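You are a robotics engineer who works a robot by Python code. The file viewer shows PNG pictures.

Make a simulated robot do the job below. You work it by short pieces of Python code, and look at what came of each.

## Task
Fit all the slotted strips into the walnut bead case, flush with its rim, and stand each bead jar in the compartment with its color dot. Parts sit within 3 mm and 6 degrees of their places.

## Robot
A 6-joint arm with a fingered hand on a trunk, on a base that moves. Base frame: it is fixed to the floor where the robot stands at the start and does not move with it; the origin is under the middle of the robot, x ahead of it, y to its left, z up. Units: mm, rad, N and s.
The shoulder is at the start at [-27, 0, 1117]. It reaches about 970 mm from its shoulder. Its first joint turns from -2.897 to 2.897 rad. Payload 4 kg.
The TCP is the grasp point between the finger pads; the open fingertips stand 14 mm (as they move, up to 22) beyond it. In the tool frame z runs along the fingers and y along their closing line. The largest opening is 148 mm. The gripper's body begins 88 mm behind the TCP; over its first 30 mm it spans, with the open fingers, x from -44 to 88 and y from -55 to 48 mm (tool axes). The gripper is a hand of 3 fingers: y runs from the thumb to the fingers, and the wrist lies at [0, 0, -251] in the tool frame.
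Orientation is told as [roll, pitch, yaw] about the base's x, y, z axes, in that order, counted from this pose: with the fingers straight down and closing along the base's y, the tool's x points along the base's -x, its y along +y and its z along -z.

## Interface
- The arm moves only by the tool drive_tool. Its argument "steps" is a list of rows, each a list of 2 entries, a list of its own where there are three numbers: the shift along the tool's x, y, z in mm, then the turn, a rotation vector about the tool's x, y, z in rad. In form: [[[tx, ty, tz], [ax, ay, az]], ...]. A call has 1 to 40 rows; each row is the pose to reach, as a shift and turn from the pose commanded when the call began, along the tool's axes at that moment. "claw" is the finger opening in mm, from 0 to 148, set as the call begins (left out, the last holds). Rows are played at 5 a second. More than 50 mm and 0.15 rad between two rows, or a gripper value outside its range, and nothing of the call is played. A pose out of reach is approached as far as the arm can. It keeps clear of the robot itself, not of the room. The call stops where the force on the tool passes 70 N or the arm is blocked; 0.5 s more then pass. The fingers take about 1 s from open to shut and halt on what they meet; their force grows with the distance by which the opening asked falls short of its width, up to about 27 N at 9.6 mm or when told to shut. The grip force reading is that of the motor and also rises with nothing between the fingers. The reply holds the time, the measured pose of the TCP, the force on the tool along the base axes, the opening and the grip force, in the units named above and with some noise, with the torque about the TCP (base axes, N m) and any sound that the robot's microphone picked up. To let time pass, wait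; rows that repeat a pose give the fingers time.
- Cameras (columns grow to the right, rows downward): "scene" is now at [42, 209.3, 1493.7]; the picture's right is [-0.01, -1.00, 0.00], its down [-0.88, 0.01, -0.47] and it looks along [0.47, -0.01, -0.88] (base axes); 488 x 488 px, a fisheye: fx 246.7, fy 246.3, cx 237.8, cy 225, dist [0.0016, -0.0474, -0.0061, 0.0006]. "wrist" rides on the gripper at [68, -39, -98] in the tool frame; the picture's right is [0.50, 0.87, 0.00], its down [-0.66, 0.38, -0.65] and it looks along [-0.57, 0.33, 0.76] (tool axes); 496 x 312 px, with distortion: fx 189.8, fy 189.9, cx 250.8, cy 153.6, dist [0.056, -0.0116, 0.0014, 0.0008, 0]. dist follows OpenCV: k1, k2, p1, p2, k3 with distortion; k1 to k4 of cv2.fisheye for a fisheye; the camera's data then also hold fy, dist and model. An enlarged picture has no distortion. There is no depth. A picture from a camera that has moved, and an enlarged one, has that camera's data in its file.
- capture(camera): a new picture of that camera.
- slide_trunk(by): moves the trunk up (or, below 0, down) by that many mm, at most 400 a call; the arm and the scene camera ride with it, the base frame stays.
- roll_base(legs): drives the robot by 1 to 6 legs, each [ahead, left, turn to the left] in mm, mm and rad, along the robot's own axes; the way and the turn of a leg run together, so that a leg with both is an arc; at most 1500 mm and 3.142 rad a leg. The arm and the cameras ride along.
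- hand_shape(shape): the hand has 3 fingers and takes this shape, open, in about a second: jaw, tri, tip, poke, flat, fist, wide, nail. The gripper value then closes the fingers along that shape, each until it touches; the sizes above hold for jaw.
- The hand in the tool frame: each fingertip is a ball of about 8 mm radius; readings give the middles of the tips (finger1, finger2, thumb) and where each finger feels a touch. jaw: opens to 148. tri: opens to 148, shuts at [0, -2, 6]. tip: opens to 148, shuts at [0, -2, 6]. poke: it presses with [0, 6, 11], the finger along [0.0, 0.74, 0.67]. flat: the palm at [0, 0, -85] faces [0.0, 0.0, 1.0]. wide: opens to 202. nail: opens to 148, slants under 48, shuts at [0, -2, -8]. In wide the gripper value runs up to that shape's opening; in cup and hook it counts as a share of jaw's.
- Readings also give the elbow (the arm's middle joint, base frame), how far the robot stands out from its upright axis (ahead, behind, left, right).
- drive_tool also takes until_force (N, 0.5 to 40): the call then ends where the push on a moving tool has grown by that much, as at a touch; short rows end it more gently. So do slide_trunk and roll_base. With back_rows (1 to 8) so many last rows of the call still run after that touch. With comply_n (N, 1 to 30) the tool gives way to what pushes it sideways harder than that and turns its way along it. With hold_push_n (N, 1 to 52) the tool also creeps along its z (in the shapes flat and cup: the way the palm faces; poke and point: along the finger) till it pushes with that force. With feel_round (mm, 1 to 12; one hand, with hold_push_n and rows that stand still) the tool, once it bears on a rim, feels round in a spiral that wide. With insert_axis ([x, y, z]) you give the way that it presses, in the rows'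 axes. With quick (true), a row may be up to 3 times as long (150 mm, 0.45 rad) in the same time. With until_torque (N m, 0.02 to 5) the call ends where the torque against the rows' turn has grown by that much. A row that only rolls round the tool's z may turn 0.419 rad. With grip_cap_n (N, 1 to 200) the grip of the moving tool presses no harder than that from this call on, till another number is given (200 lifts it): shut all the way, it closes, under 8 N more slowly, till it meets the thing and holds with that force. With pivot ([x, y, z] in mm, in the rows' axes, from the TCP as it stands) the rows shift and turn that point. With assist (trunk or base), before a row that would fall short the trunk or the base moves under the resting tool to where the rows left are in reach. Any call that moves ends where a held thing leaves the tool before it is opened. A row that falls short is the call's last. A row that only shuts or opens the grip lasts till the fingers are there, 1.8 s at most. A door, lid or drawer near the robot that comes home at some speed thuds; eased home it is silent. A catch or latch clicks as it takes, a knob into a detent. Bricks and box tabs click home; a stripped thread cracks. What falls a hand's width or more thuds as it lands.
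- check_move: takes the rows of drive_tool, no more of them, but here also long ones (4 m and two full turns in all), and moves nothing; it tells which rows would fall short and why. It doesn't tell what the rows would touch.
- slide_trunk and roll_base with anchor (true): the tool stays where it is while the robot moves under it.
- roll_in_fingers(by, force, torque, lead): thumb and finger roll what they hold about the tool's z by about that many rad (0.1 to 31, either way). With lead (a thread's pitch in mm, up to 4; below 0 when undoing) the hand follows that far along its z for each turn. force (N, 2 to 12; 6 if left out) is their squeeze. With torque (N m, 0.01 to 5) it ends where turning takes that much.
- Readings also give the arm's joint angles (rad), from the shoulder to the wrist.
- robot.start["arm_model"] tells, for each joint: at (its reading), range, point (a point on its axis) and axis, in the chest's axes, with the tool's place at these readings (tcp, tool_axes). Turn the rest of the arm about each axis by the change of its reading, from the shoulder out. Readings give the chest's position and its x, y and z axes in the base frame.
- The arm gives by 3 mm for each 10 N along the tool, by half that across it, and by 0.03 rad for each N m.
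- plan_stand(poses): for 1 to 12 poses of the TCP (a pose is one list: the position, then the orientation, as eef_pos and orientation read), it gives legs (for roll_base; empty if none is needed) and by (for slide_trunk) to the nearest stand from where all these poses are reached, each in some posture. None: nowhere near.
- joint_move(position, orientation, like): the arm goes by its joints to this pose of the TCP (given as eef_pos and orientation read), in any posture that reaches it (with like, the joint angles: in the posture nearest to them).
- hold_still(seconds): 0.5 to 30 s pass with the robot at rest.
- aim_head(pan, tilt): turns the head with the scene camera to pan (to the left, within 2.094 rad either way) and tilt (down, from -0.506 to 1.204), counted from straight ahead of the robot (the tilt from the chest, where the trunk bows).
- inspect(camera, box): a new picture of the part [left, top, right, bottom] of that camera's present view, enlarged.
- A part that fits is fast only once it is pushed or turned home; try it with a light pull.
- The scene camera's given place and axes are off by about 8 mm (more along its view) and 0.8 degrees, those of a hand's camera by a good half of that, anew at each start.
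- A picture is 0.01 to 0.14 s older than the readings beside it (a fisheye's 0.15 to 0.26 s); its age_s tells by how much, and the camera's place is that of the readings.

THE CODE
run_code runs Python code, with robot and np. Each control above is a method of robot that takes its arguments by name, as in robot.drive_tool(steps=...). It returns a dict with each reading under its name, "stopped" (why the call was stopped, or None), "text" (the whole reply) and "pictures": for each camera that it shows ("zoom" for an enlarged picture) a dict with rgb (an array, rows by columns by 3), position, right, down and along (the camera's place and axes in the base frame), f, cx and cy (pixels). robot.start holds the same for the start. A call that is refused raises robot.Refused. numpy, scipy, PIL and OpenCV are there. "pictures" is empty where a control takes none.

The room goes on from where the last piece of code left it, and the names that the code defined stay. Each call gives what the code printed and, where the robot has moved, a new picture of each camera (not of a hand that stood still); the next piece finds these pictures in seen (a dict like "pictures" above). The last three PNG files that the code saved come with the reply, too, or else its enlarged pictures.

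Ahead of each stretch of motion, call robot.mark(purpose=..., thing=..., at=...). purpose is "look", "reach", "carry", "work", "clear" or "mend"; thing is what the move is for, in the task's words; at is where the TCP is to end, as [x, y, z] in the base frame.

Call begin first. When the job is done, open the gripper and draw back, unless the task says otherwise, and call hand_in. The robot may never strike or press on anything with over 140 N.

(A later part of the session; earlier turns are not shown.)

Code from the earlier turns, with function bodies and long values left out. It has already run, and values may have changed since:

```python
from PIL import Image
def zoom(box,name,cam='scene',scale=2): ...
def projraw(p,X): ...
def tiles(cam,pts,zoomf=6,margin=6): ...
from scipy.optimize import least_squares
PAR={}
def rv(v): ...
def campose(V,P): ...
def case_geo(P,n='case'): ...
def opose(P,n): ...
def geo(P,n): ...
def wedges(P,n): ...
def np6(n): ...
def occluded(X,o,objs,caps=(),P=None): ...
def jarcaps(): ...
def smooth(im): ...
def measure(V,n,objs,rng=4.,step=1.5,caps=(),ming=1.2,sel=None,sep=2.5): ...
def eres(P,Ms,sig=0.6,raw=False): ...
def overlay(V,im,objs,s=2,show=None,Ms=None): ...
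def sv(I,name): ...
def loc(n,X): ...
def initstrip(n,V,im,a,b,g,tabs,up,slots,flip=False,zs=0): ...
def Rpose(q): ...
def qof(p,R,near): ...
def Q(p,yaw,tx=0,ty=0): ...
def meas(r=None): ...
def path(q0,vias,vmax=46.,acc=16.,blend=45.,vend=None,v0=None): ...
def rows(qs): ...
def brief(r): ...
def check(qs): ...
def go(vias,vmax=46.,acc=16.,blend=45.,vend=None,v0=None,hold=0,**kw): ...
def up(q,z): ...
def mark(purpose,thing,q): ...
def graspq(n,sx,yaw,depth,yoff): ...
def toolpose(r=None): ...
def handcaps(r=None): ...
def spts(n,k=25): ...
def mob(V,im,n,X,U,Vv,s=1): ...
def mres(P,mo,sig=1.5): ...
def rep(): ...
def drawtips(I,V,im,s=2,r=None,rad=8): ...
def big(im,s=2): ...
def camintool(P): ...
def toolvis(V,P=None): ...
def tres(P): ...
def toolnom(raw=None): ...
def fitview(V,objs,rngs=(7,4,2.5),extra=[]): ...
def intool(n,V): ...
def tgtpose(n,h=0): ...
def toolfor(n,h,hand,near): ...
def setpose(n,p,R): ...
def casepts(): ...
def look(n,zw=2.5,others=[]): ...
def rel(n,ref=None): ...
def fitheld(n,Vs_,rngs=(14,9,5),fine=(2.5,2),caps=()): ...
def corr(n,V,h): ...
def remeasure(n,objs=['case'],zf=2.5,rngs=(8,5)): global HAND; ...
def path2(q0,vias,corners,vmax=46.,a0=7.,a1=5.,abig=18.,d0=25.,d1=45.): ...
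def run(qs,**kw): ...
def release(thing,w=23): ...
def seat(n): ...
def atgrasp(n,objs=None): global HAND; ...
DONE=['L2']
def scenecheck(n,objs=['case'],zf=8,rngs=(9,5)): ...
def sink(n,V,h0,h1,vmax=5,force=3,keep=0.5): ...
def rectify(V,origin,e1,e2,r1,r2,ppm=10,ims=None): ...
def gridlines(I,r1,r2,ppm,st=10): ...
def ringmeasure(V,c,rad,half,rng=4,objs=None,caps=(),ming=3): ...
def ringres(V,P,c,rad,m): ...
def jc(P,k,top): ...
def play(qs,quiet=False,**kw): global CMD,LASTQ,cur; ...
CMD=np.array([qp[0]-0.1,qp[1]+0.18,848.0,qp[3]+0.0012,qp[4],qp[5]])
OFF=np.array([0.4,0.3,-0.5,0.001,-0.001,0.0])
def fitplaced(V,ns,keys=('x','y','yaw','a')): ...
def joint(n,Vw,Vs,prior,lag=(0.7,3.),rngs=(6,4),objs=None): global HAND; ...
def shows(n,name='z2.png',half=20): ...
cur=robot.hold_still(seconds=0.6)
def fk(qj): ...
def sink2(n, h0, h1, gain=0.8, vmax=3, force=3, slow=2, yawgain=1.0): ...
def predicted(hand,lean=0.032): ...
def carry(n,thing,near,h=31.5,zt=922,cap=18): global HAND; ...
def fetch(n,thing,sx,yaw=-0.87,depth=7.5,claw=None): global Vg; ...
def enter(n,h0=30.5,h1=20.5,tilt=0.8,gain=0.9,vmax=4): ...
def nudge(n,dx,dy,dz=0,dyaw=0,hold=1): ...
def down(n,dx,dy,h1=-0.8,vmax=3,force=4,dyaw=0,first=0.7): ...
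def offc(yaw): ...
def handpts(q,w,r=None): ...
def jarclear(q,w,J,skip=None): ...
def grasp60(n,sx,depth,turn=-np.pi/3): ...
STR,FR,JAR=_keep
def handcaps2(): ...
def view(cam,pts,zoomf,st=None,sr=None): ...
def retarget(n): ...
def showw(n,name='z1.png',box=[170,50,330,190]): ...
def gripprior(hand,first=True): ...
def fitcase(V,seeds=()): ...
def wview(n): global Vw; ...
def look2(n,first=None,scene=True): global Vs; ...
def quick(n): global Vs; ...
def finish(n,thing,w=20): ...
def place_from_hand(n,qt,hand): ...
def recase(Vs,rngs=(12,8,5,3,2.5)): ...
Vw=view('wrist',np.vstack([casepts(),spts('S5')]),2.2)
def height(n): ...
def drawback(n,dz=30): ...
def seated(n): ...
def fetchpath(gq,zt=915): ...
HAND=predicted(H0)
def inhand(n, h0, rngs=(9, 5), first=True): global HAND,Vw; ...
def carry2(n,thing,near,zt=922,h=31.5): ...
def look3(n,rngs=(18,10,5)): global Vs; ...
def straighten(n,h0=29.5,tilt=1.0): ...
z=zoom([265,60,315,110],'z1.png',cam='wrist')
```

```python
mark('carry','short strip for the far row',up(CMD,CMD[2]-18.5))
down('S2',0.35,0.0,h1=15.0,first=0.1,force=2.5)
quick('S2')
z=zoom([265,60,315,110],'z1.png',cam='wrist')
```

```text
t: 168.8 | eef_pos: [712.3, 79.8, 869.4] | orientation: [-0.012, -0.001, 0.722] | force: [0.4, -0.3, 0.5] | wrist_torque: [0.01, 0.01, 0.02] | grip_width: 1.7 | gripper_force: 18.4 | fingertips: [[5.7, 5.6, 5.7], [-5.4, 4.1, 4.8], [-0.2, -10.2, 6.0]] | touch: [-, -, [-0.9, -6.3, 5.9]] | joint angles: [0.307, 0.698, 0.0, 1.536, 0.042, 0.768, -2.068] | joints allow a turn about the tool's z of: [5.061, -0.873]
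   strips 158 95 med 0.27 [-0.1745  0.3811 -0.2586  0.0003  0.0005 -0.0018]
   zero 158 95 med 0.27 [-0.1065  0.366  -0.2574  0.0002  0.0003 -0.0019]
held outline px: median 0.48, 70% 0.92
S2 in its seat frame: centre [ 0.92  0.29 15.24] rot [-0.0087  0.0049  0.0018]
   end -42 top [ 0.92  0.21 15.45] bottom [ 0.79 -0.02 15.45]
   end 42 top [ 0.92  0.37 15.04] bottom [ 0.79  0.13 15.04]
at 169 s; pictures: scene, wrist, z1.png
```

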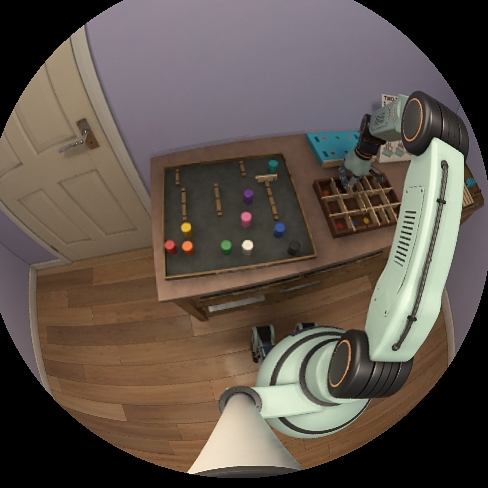

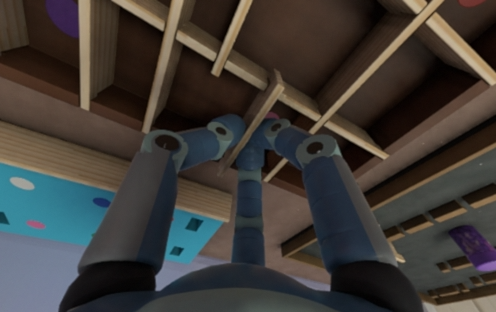

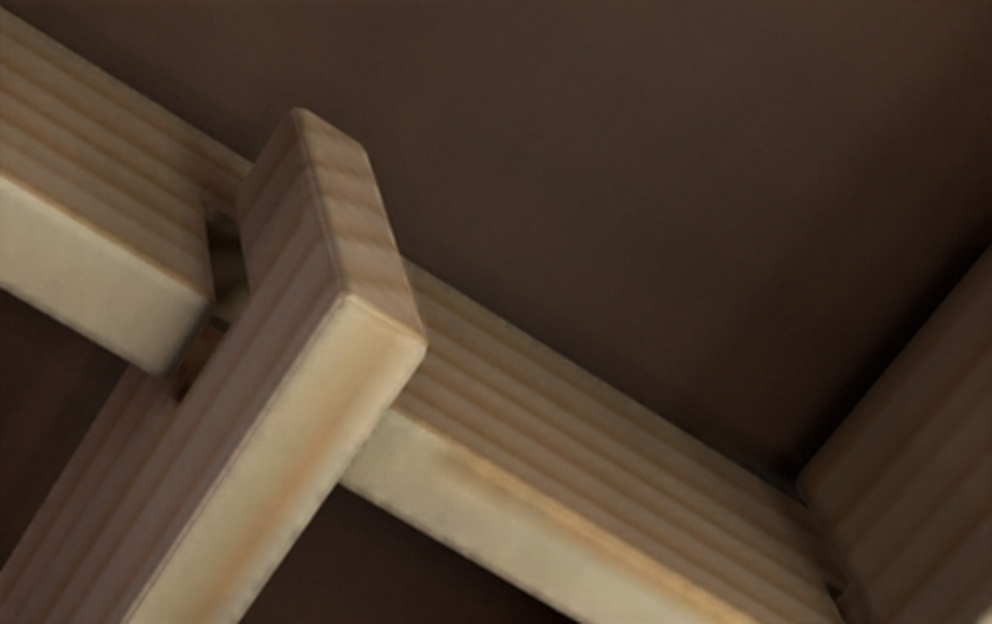

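```python
mark('work','short strip for the far row',up(CMD,CMD[2]-15.5))
down('S2',-0.6,-0.1,h1=-0.3,first=0.6,force=3.5)
quick('S2');showw('S2');shows('S2')
```

```text
t: 170.7 | eef_pos: [713.8, 80.1, 854.7] | orientation: [-0.012, -0.001, 0.722] | force: [1.5, 0.8, 1.4] | wrist_torque: [-0.03, -0.01, 0.0] | grip_width: 1.7 | gripper_force: 18.0 | fingertips: [[5.7, 5.6, 5.7], [-5.4, 4.1, 4.8], [-0.2, -10.2, 6.0]] | touch: [-, -, [-0.3, -6.0, 6.2]] | joint angles: [0.305, 0.726, 0.0, 1.531, 0.044, 0.744, -2.066] | joints allow a turn about the tool's z of: [5.061, -0.873]
   strips 146 96 med 0.2 [-2.8455 -0.0426  0.2361 -0.0005  0.0012 -0.0011]
   zero 146 95 med 0.2 [-2.8402 -0.0319  0.2376 -0.0004  0.0011 -0.0011]
held outline px: median 0.64, 70% 0.94
S2 in its seat frame: centre [-0.2   0.69  0.38] rot [-0.0094  0.0038  0.0029]
   end -42 top [-0.19  0.57  0.54] bottom [-0.3   0.31  0.54]
   end 42 top [-0.2   0.8   0.22] bottom [-0.3   0.55  0.22]
at 171 s; pictures: scene, wrist, z1.png, z2.png
```

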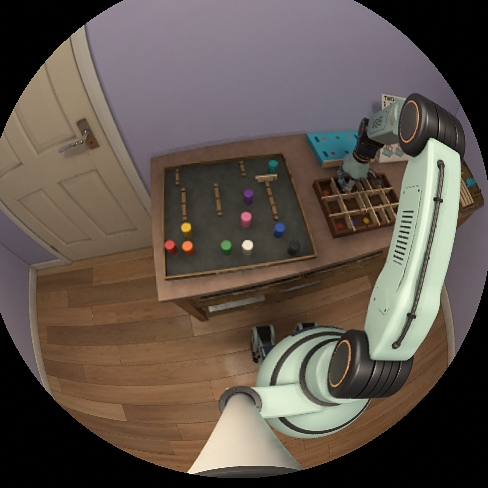

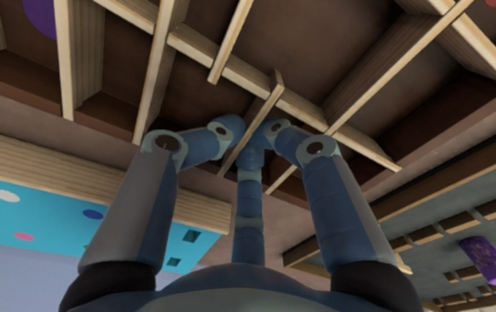

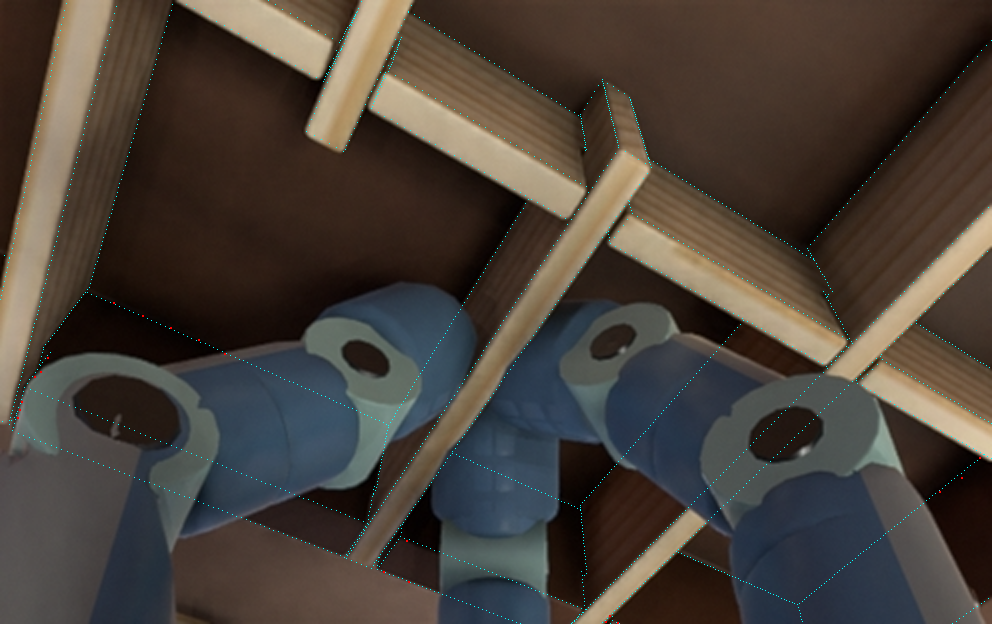

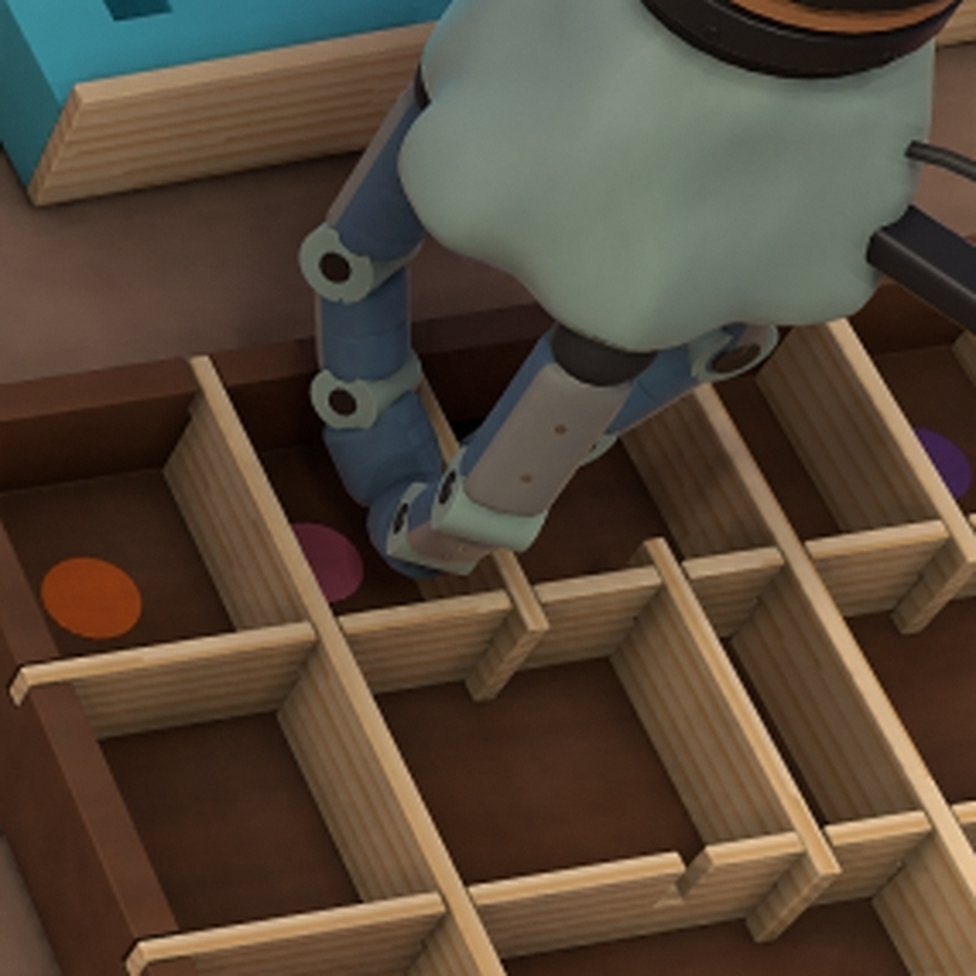

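```python
finish('S2','short strip for the far row',w=15)
brief(cur)
tips=np.array(cur['fingertips']);assert cur['gripper_force']<1 and tips[2,1]<-14.5 and min(tips[:2,1])>6
drawback('S2');print(seated('S2'))
Vs=view('scene',casepts(),7.5);recase(Vs)
shows('S2',half=50)
```

```text
t: 172.0 | eef_pos: [713.6, 79.9, 854.6] | orientation: [-0.012, -0.001, 0.722] | force: [-1.9, -1.1, 0.8] | mean force: [-0.19, -0.18, 0.93] | wrist_torque: [0.02, 0.01, 0.01] | grip_width: 15.9 | gripper_force: 0.0 | fingertips: [[13.5, 7.6, 6.8], [-12.3, 8.1, 6.1], [-0.2, -16.2, 6.6]] | touch: [-, [-32.2, 16.8, -0.6], -] | joint angles: [0.305, 0.726, 0.0, 1.532, 0.044, 0.744, -2.068] | joints allow a turn about the tool's z of: [5.061, -0.873]
t: 173.2 | eef_pos: [712.9, 80.0, 884.2] | orientation: [-0.014, -0.001, 0.722] | force: [-0.3, -0.6, -0.1] | wrist_torque: [0.0, -0.02, 0.0] | grip_width: 15.7 | gripper_force: 0.0 | fingertips: [[13.5, 7.6, 6.8], [-13.6, 8.8, 6.6], [-0.2, -16.2, 6.6]] | joint angles: [0.307, 0.674, 0.0, 1.532, 0.04, 0.794, -2.066] | joints allow a turn about the tool's z of: [5.061, -0.873]
   strips 198 116 med 0.26 [ 0.8647 -0.4778  0.2695 -0.0002 -0.0022 -0.002 ]
   zero 197 116 med 0.25 [ 0.8292 -0.4532  0.2712 -0.     -0.0021 -0.0019]
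S2 outline at seat: px median 0.26 of 37
True
case moved [-0.08 -0.02  0.  ] -0.0001 med 0.2015253477580468
at 173 s; pictures: scene, wrist, z2.png
```

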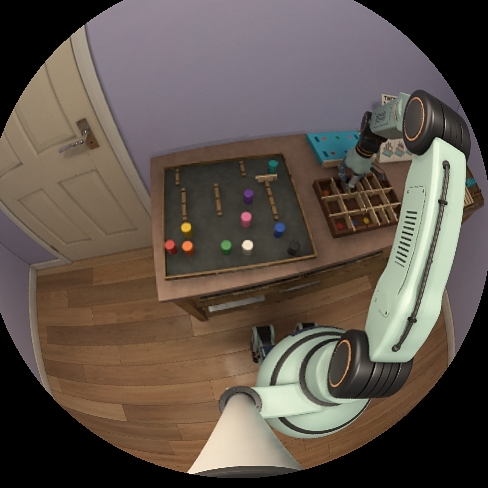

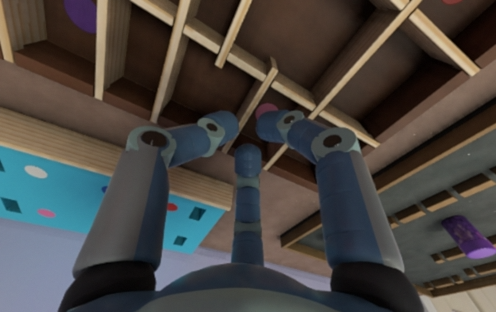

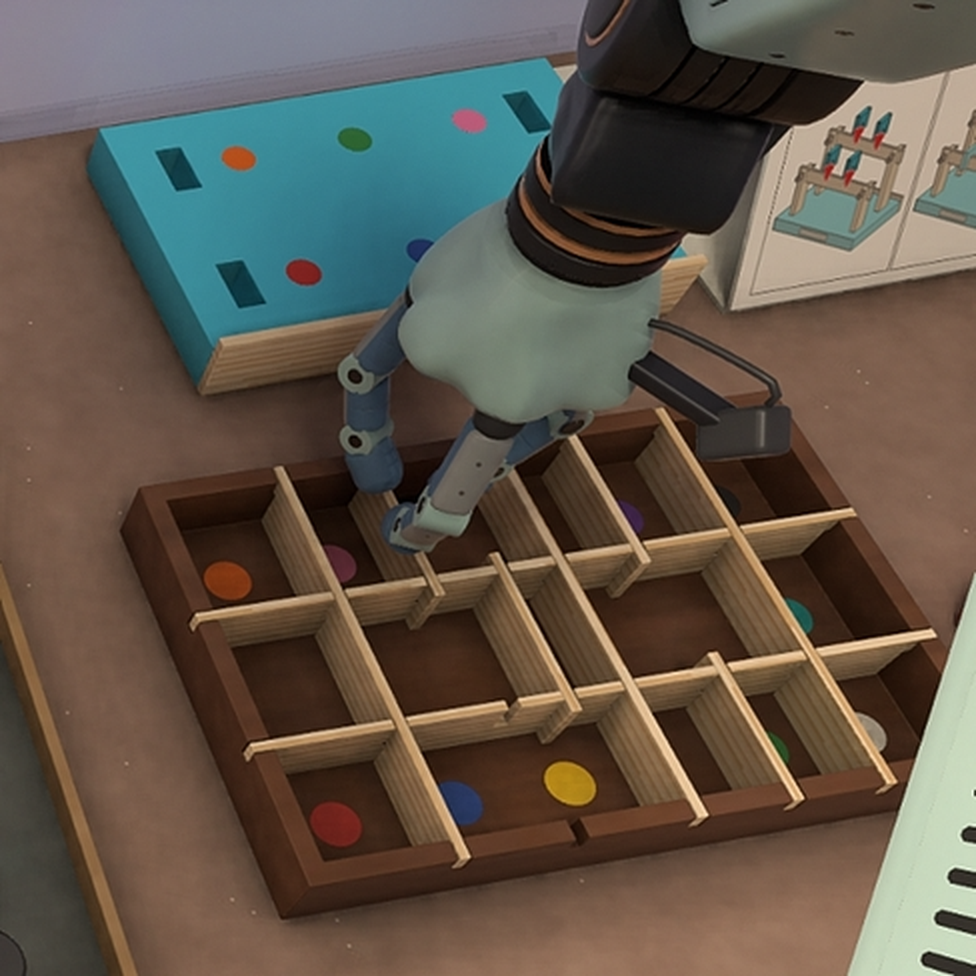

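```python
from PIL import ImageDraw
Vw=view('wrist',np.vstack([casepts()]),2.2);fitcase(Vw)
pT,RT=toolvis(Vw)
u=projraw(Vs['raw'],pT+RT@[0,0,-35])[0];z=zoom([int(u[0]-22),int(u[1]-22),int(u[0]+22),int(u[1]+22)],'z1.png',scale=2)
im=Image.open('z1.png').convert('RGB');d=ImageDraw.Draw(im)
def px(V,z,X,s=2):
    o,R=campose(V,PAR);raw=V['raw'];Rr=np.stack([raw['right'],raw['down'],raw['along']],1)
    Xn=np.array(raw['position'])+(np.atleast_2d(X)-o)@R@Rr.T
    D=Xn-np.array(z['position']);zz=D@np.array(z['along'])
    return np.stack([D@np.array(z['right'])/zz*z['f']+z['cx'],D@np.array(z['down'])/zz*z['f']+z['cy']],1)*s+(s-1)/2,z['f']*s/zz
for t,an in zip(np.array(cur['fingertips']),(30,150,270)):
    e=np.array([np.cos(np.radians(an)),np.sin(np.radians(an)),0]);rr=t@e
    for col,K,rad in (('red',[t,e*(rr+11.5)+[0,0,-14],e*(0.62*rr+38.5)+[0,0,-39],e*38+[0,0,-95]],2),('yellow',[t,t+e*16+[0,0,-13.8]],8)):
        U,sc=px(Vs,z,np.array([pT+RT@k for k in K]));d.line([tuple(a) for a in U],fill=col,width=1)
        for a,s_ in zip(U,sc): d.ellipse([a[0]-rad*s_,a[1]-rad*s_,a[0]+rad*s_,a[1]+rad*s_],outline=col)
im.save('z1.png');print(z['right'],Vs['raw']['right'])
```

```text
strips 197 115 med 0.26 [ 0.8804 -0.4411  0.2954 -0.0001 -0.002  -0.0018]
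   zero 196 115 med 0.25 [ 0.8769 -0.4395  0.294  -0.     -0.002  -0.0018]
[ 0.52   -0.8542  0.    ] [ 0.52   -0.8542  0.    ]
at 173 s; pictures: z1.png
```

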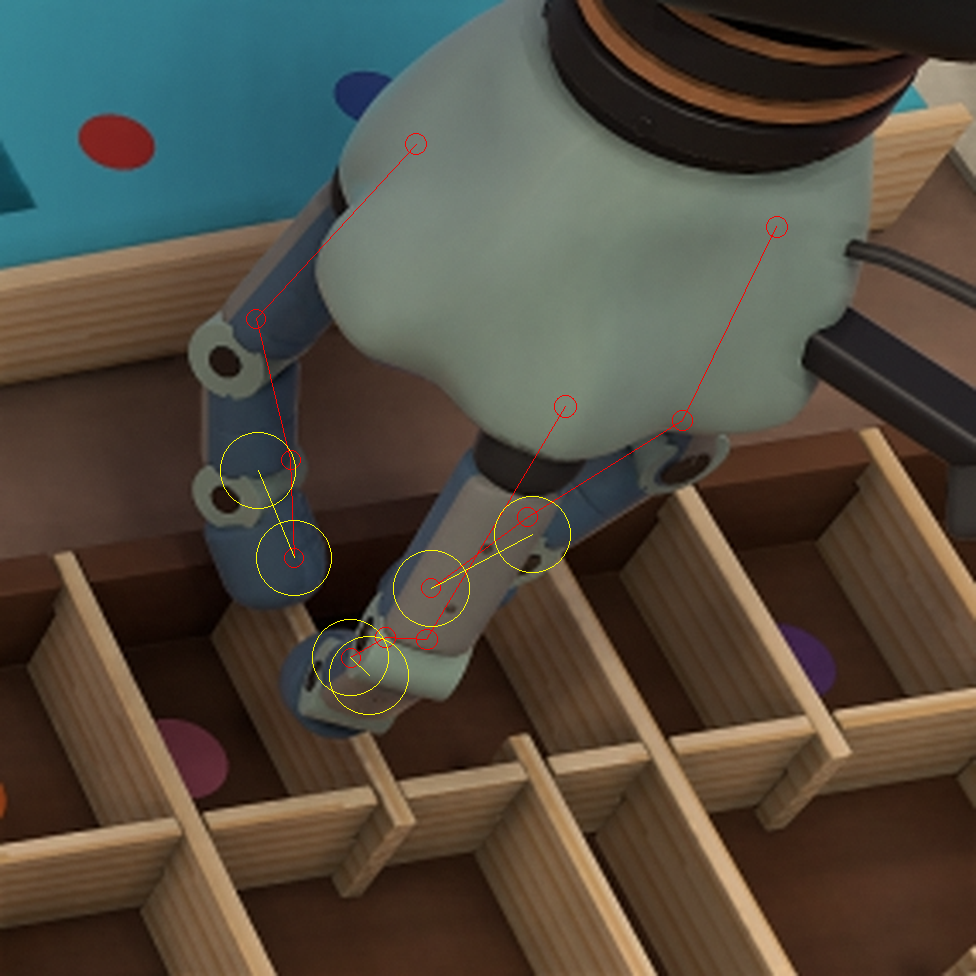

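```python
zs=z
zw=zoom([120,80,370,237],'z2.png',cam='wrist')
```

```text
at 173 s; pictures: z2.png
```

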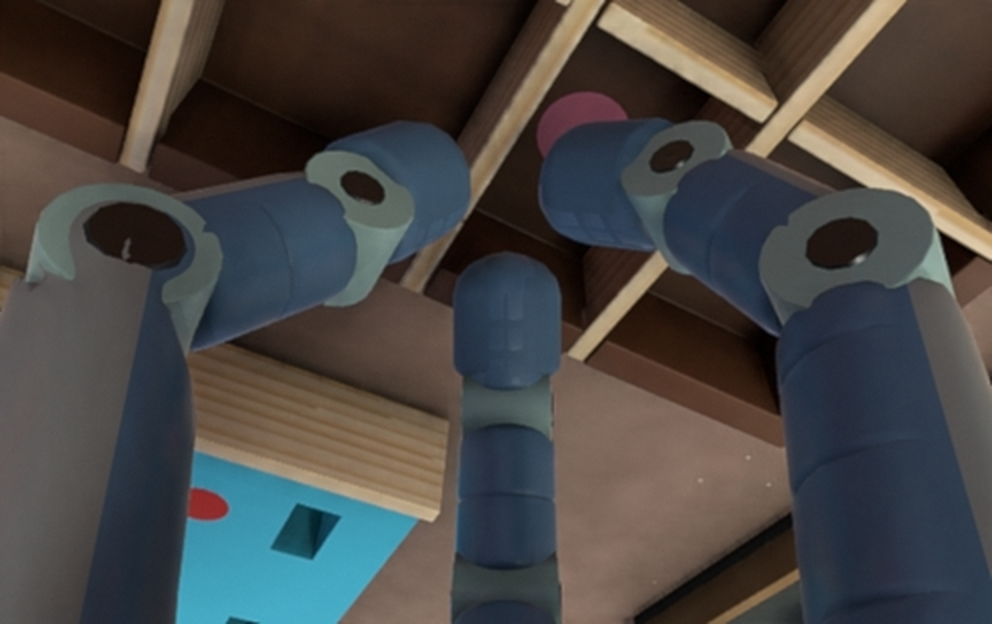

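```python
def fe(an): a=np.radians(an);return np.array([np.cos(a),np.sin(a),0]),np.array([-np.sin(a),np.cos(a),0])
obs=[(Vw,zw,270,0,(362,187)),(Vw,zw,30,0,(670,156)),(Vw,zw,30,1,(842,243)),(Vw,zw,270,1,(136,238)),
     (Vs,zs,150,0,(226,499)),(Vs,zs,150,1,(224,361)),(Vs,zs,270,0,(535,562)),(Vs,zs,270,1,(686,466))]
def f(x):
    out=[]
    for V,z_,an,k,uv in obs:
        e,t=fe(an);o=RT.T@(campose(V,PAR)[0]-pT);sg=np.sign(o@t)
        X=e*x[2*k]+[0,0,x[2*k+1]]+sg*t*x[4+k]+[x[6],x[7],0];U,sc=px(V,z_,pT+RT@X);out+=list((U[0]-uv)/sc[0])
    return np.array(out+[x[6]/1.,x[7]/1.])
r=least_squares(f,[28,-10,48,-35,9,9,0,0]);print(r.x,np.round(r.fun,2))
print(cur['fingertips'])
# half widths from finger2 seen from inside in the wrist picture
for name,(a,b,v),(rr,zz) in (('tip',(454,561,320),(18,4)),('hub',(462,553,410),r.x[:2]),('mid',(453,562,595),r.x[2:4])):
    U,sc=px(Vw,zw,pT+RT@(fe(150)[0]*rr+[0,0,zz]));print(name,(b-a)/sc[0],U)
```

```text
[ 30.3054  -7.2645  47.0815 -37.2287   8.3906   9.8551  -0.6871   1.2919] [-1.07 -3.21 -0.81  1.16  0.78 -0.83  2.68 -0.26  2.08 -1.35 -0.58 -1.91 -0.08  0.84 -0.13 -0.6  -0.69  1.29]
[[13.5, 7.6, 6.8], [-13.6, 8.8, 6.6], [-0.2, -16.2, 6.6]]
tip 20.03098193663041 [[507.994 314.13 ]]
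hub 16.980129839059664 [[508.0023 403.5726]]
mid 18.665717548407947 [[506.9648 602.0458]]
at 173 s; pictures: none, as the robot has not moved
```

```python
def fpts(rr,an):
    e=fe(an)[0];x=max(0,rr-16)
    return [e*(rr+1)+[0,0,6],e*(rr+15-0.15*x)+[0,0,-7.3-0.1*x],e*(47.5+0.62*(rr-16))+[0,0,-37],e*38+[0,0,-95]]
def handpts(q,w,r=None):
    R=Rpose(q);out=[];rr=w/2+8
    for an in (30,150,270):
        k=fpts(rr,an)
        for a_,b_,r0,r1 in zip(k[:-1],k[1:],(9.5,9.5,10.5),(9.5,10.5,11)):
            for t in np.linspace(0,1,12): out.append([*(q[:3]+R@(a_+(b_-a_)*t)),r0+(r1-r0)*t])
    return np.array(out)
def handcaps2():
    q=toolnom();p,R=q[:3],Rpose(q);p=p+R@[0.8,0,0];out=[]
    for t,an in zip(np.array(cur['fingertips']),(30,150,270)):
        k=fpts(t@fe(an)[0],an)
        for a_,b_,rad in zip(k[:-1],k[1:],(10,10.5,12.5)): out.append((p+R@a_,p+R@b_,rad))
    out.append((p+R@[0,0,-135],p+R@[0,0,-230],44.));return out
gq=grasp60('S1',-1,2.2);print(gq,[jarclear(gq,w,JAR) for w in (4,21,23)])
qs=fetchpath(gq);print(min(jarclear(q,23,JAR)[1] for q in qs),len(qs),check(qs))
p,R=opose(PAR,'S1');Rt=Rpose(gq);h=(Rt.T@(p-gq[:3]),Rt.T@R);print(h, h[0]@fe(30)[0])
print(toolfor('S1',31.5,h,-0.3))
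print(np.round(qs[:,:4],1))
# teal seen by the scene camera now
u=projraw(Vs['raw'],JAR['teal'])[0];z=zoom([int(u[0]-15),int(u[1]-10),int(u[0]+15),int(u[1]+20)],'z1.png')
im=Image.open('z1.png').convert('RGB');d=ImageDraw.Draw(im)
an=np.linspace(0,2*np.pi,40);U,_=px(Vs,z,JAR['teal']+14.7*np.stack([np.cos(an),np.sin(an),0*an],1))
for a in U: d.ellipse([a[0]-1,a[1]-1,a[0]+1,a[1]+1],fill='red')
im.save('z1.png')
```

```text
[596.3357 335.9038 854.8933  -1.9277   0.       0.    ] [('teal', 9.5), ('teal', 8.0), ('teal', 7.9)]
7.8 25 every row is in reach
(array([2.8775, 2.816 , 3.8   ]), array([[-0.5   ,  0.866 , -0.0064],
       [ 0.866 ,  0.5   , -0.0037],
       [ 0.    , -0.0074, -1.    ]])) 3.90000007214054
[624.915  -18.3185 888.5996  -0.3268  -0.0056  -0.0049]
[[713.7  81.5 893.2   0.7]
 [711.   87.4 909.2   0.7]
 [705.7  98.9 914.9   0.5]
 [699.5 112.3 915.    0.4]
 [693.4 125.7 915.    0.3]
 [687.3 139.  915.    0.1]
 [681.1 152.4 915.   -0. ]
 [675.  165.8 915.   -0.2]
 [668.8 179.2 915.   -0.3]
 [662.7 192.5 915.   -0.4]
 [656.6 205.9 915.   -0.6]
 [650.4 219.3 915.   -0.7]
 [644.3 232.7 915.   -0.9]
 [638.1 246.  915.   -1. ]
 [632.  259.4 915.   -1.1]
 [625.9 272.8 915.   -1.3]
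 [619.7 286.1 915.   -1.4]
 [613.6 299.5 915.   -1.5]
 [607.4 312.9 915.   -1.7]
 [601.4 326.1 913.2  -1.8]
 [597.1 335.4 901.7  -1.9]
 [596.7 336.2 882.5  -1.9]
 [596.7 336.2 868.2  -1.9]
 [596.7 336.2 858.9  -1.9]
 [596.7 336.2 854.4  -1.9]]
at 173 s; pictures: scene, wrist, z1.png
```

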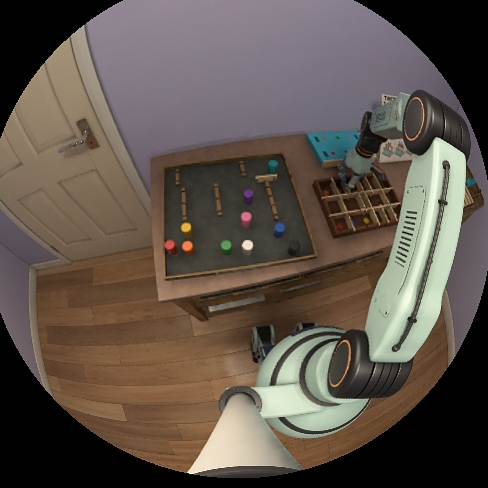

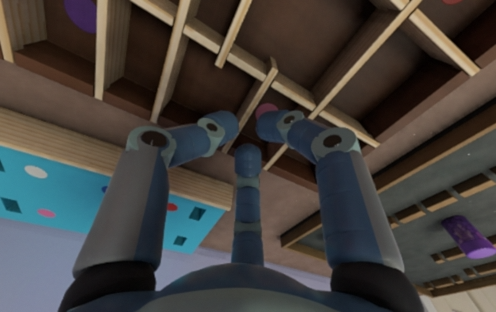

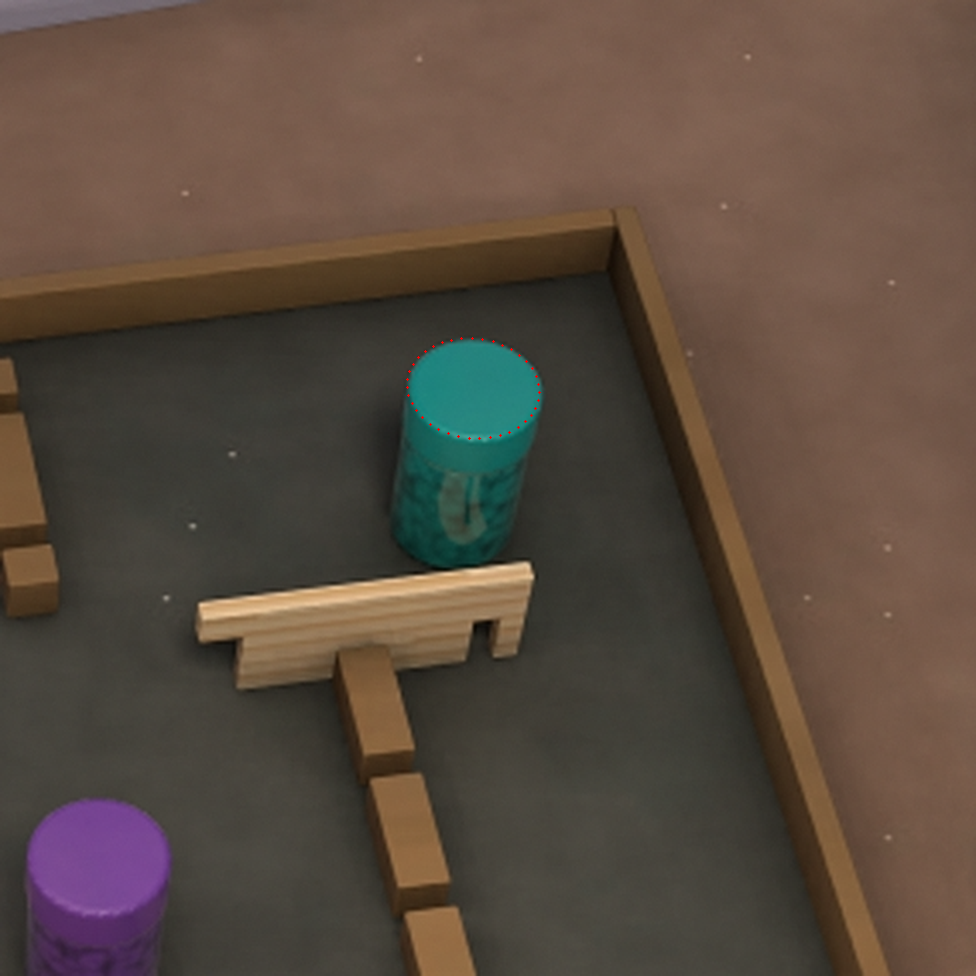

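```python
n='S1';gq=grasp60(n,-1,2.2);mark('reach','short strip for the near row',gq)
qs=fetchpath(gq-OFF+[-1.7,-0.6,-0.1,0.002,-0.003,0]);print(min(jarclear(q,23,JAR)[1] for q in qs))
run(qs,claw=23);Vg=atgrasp(n)
print(HAND[0]@fe(30)[0],HAND[1][:,0]@fe(30)[0])
z=zoom([170,50,330,190],'z1.png',cam='wrist');sv(overlay(Vg,z,['S1']),'z1.png')
```

```text
8.8
t: 178.5 | eef_pos: [593.9, 333.8, 854.7] | orientation: [0.006, -0.004, -1.926] | force: [-1.0, 0.2, -0.1] | wrist_torque: [0.0, 0.01, -0.01] | grip_width: 24.1 | gripper_force: 0.1 | fingertips: [[16.9, 10.5, 6.1], [-16.3, 10.5, 6.5], [0.5, -20.6, 5.8]] | joint angles: [-0.183, 0.757, 0.0, 1.454, -0.044, 0.791, 1.126] | joints allow a turn about the tool's z of: [1.745, -4.014]
v83w 60 med 0.29 [ 1.2032 -1.2952 -0.1909  0.0012  0.0015 -0.0006]
strip in tool [3.41 4.41 2.8 ] x axis [-0.5025  0.8645  0.0057] vis-cmd [ 0.01  0.65 -0.93] [ 0.0009  0.0006 -0.006 ]
5.158464382799796 -0.0029183940414484947
at 179 s; pictures: scene, wrist, z1.png
```

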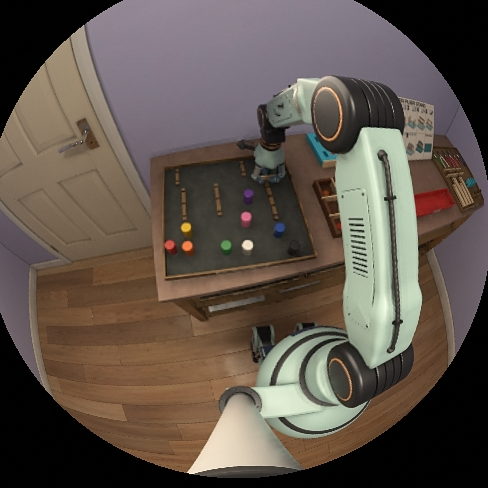

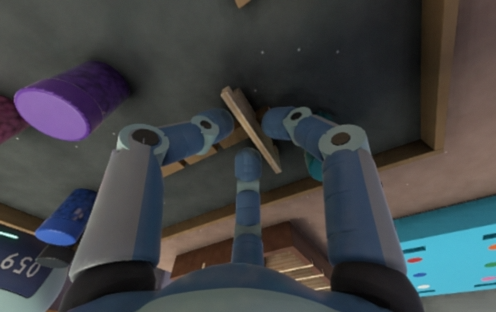

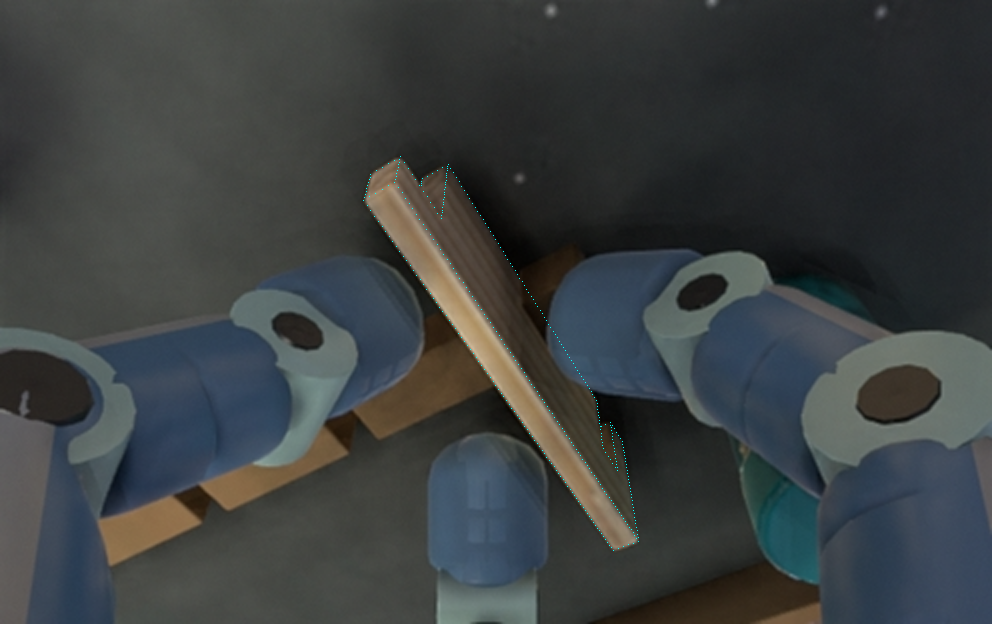

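```python
q=CMD.copy();q[:2]+=1.0*np.array([0.771,0.637]);H0=HAND;t0=toolnom()
play([q],claw=0,grip_cap_n=18)
t1=toolnom();H0=(H0[0]-Rpose(t1).T@(t1[:3]-t0[:3]),H0[1]);print(H0[0])
Vw=view('wrist',spts('S1'),2.2);Vw['ims']+=tiles('wrist',spts('S1'),4.5)['ims']
place_from_hand('S1',qof(*toolvis(Vw),CMD[3]),H0);HAND=H0
pr=gripprior(H0,False);joint('S1',Vw,None,(pr[0],pr[1]+[0,0,-0.7],np.array([1.2,1.2,1.2])),rngs=(9,5))
print(HAND[0]@fe(30)[0],HAND[1].T@fe(30)[0])
z=zoom([170,50,330,190],'z1.png',cam='wrist');sv(overlay(Vw,z,['S1'],Ms=Vw['M']),'z1.png')
```

```text
t: 179.2 | eef_pos: [595.0, 334.4, 853.4] | orientation: [0.006, -0.004, -1.926] | force: [0.1, -0.8, 0.5] | wrist_torque: [-0.03, 0.01, -0.01] | grip_width: 9.8 | gripper_force: 0.0 | fingertips: [[11.7, 6.5, 5.9], [-11.0, 5.7, 5.5], [0.3, -11.9, 5.5]] | touch: [[6.2, 3.0, 6.0], -, -] | joint angles: [-0.182, 0.761, 0.0, 1.45, -0.044, 0.792, 1.124] | joints allow a turn about the tool's z of: [1.745, -4.014]
[3.1859 3.6413 2.3594]
S1 wrist 67 0.32 scene 0 None lag [0.0, 0.0, 0.0] prior res [-0.9 -0.1  0.5] sd [0.0396 0.1201 0.2399 0.0016 0.0028 0.0034]
in hand [2.01 3.5  2.3 ] change [-1.18 -0.14 -0.06] [ 0.019   0.0085 -0.0032]
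S1 in its seat frame: centre [212.14 279.32  -1.3 ] rot [ 0.0262 -0.0133 -1.6047]
   end -38 top [251.01 316.89  -0.98] bottom [251.69 317.1   -0.97]
   end 38 top [173.27 241.75  -1.63] bottom [173.96 241.96  -1.62]
3.488979347086539 [-0.006   0.9997 -0.0234]
at 179 s; pictures: scene, wrist, z1.png
```

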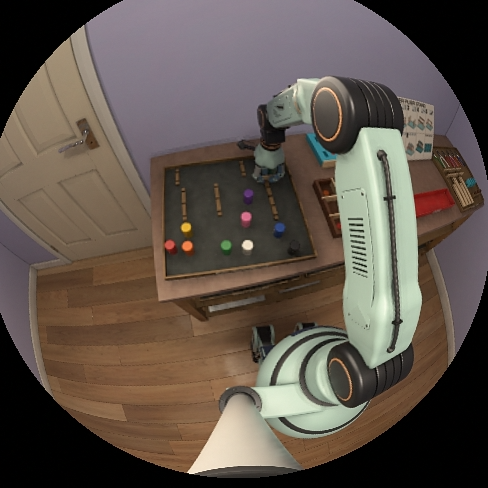

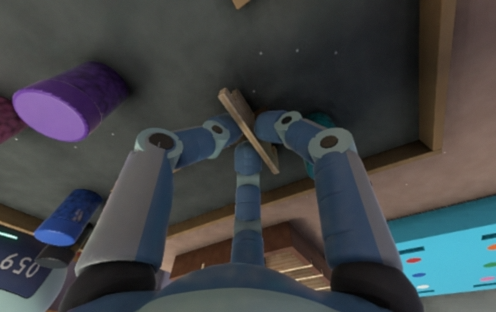

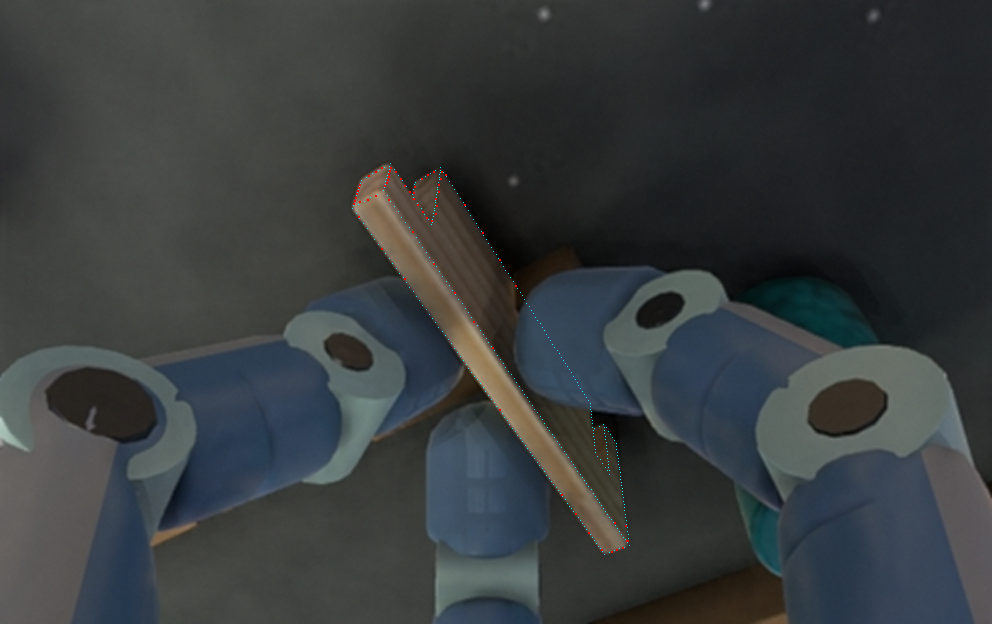

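```python
play([CMD],claw=0,grip_cap_n=18)
Vw=view('wrist',spts('S1'),2.2);Vw['ims']+=tiles('wrist',spts('S1'),4.5)['ims']
place_from_hand('S1',qof(*toolvis(Vw),CMD[3]),HAND)
pr=gripprior(HAND,False);joint('S1',Vw,None,(pr[0],pr[1]+[0,0,-0.7],np.array([1.2,1.2,1.2])),rngs=(9,5))
print(HAND[0]@fe(30)[0],HAND[1].T@fe(30)[0])
z=zoom([170,50,330,190],'z1.png',cam='wrist');sv(overlay(Vw,z,['S1'],Ms=Vw['M']),'z1.png')
```

```text
t: 179.9 | eef_pos: [595.1, 334.6, 853.2] | orientation: [0.006, -0.004, -1.926] | force: [0.1, 0.8, -0.3] | mean force: [0.17, 0.12, 0.07] | wrist_torque: [0.02, 0.02, 0.02] | grip_width: 3.6 | gripper_force: 18.0 | fingertips: [[9.8, 6.4, 5.9], [-5.6, 2.8, 5.5], [0.0, -7.3, 5.1]] | touch: [[5.8, 3.4, 6.0], -, -] | joint angles: [-0.182, 0.761, 0.0, 1.45, -0.044, 0.792, 1.124] | joints allow a turn about the tool's z of: [1.745, -4.014]
S1 wrist 60 0.25 scene 0 None lag [0.0, 0.0, 0.0] prior res [ 0.4  0.1 -0.5] sd [0.0448 0.1207 0.2354 0.0016 0.0027 0.0034]
in hand [2.62 3.65 0.99] change [ 0.62  0.15 -1.31] [-0.0415 -0.0028 -0.0068]
S1 in its seat frame: centre [212.99 279.58  -0.11] rot [-0.0078  0.0177 -1.6114]
   end -38 top [252.12 317.14   0.11] bottom [251.68 317.32   0.12]
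   end 38 top [173.87 242.02  -0.33] bottom [173.43 242.2   -0.33]
4.097561209386149 [-0.0128  0.9998  0.0181]
at 180 s; pictures: scene, wrist, z1.png
```

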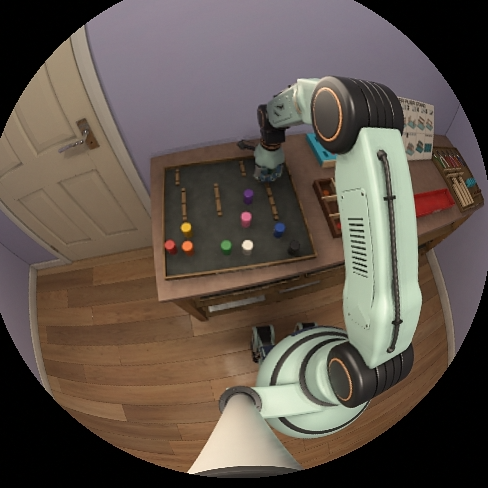

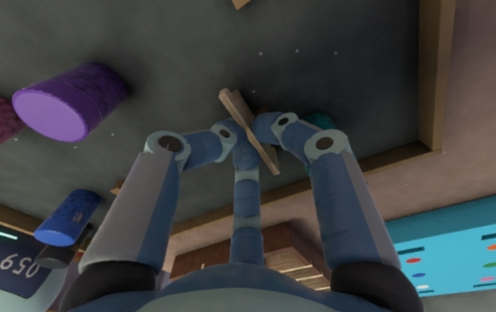

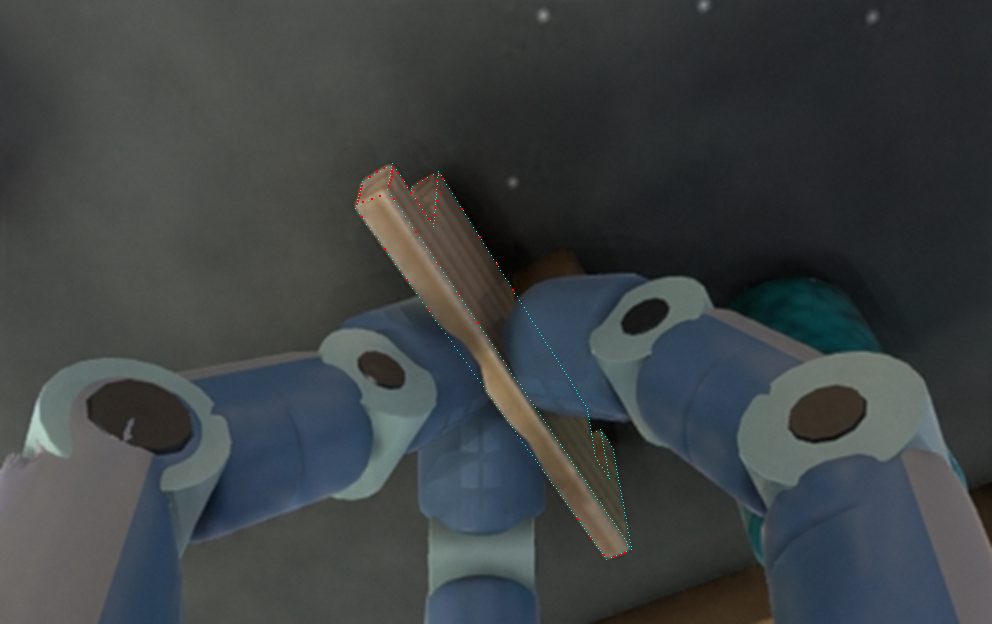

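```python
n='S1';HAND=(HAND[0],rv(np.cross(HAND[1][:,2],fe(30)[0])*0.008)@HAND[1]);print(HAND[1].T@fe(30)[0])
hv=toolfor(n,31.5,HAND,-0.32)+offc(-0.32);zt=922
qs=path2(CMD,[up(CMD,zt),up(hv,zt),hv],[(zt-CMD[2]-34,70),(70,zt-hv[2]-18)],a0=6,a1=4.5,d1=35)
print(min(jarclear(q,4,JAR)[1] for q in qs),np.round(qs[:6,:4],1))
carry2(n,'short strip for the near row',-0.32)
look3(n);fitplaced([Vw,Vs],['L2']);retarget(n);rel(n)
showw(n);shows(n)
```

```text
[-0.0128  0.9996  0.0261]
11.5 [[595.4 335.9 859.7  -1.9]
 [595.4 335.9 870.5  -1.9]
 [595.4 335.9 888.   -1.9]
 [596.6 322.4 914.8  -1.9]
 [599.1 292.3 921.9  -1.7]
 [601.7 262.  922.   -1.6]]
[625.3004 -17.5539 885.0323  -0.3151   0.0272   0.0088]
t: 184.0 | eef_pos: [624.9, -19.1, 884.5] | orientation: [0.021, 0.015, -0.318] | force: [-0.5, -0.2, 0.2] | wrist_torque: [-0.04, 0.0, 0.02] | grip_width: 3.5 | gripper_force: 17.8 | fingertips: [[9.8, 6.4, 5.9], [-5.6, 2.8, 5.5], [0.0, -7.3, 5.1]] | touch: [[5.9, 2.4, 5.0], -, -] | joint angles: [0.489, 0.489, 0.0, 1.937, 0.161, 0.604, -1.312] | joints allow a turn about the tool's z of: [4.189, -1.571]
   strips 525 298 med 0.32 [-0.715  -0.6815  0.3113  0.0014 -0.0002 -0.001 ]
   zero 525 298 med 0.32 [-0.717  -0.68    0.3106  0.0014 -0.0002 -0.001 ]
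v87s 720 med 0.21 [-0.0665 -0.121   0.0534 -0.0001  0.0001 -0.0001]
S1 wrist 79 0.45 scene 50 0.28 lag [0.33, 0.1, 3.07] prior res [-0.2  0.3  0.2] sd [0.1141 0.0374 0.2466 0.0012 0.0026 0.0033]
in hand [2.5  3.83 1.13] change [-0.12  0.18  0.14] [-0.0214 -0.0151 -0.0253]
S1 in its seat frame: centre [-0.17 -0.66 30.82] rot [-0.0216 -0.0131 -0.0285]
   end -38 top [-0.15  0.4  30.31] bottom [ 0.2  -0.19 30.32]
   end 38 top [-0.19 -1.73 31.32] bottom [ 0.16 -2.32 31.33]
  L2 221 off seat [ 0.11  0.02 -0.24] [ 0.0014 -0.     -0.0001]
seat moved to [-39.95 -66.77]
S1 in its seat frame: centre [-0.2  -0.61 30.82] rot [-0.0216 -0.0131 -0.0285]
   end -38 top [-0.19  0.46 30.31] bottom [ 0.16 -0.14 30.32]
   end 38 top [-0.22 -1.67 31.32] bottom [ 0.13 -2.27 31.33]
at 184 s; pictures: scene, wrist, z1.png, z2.png
```

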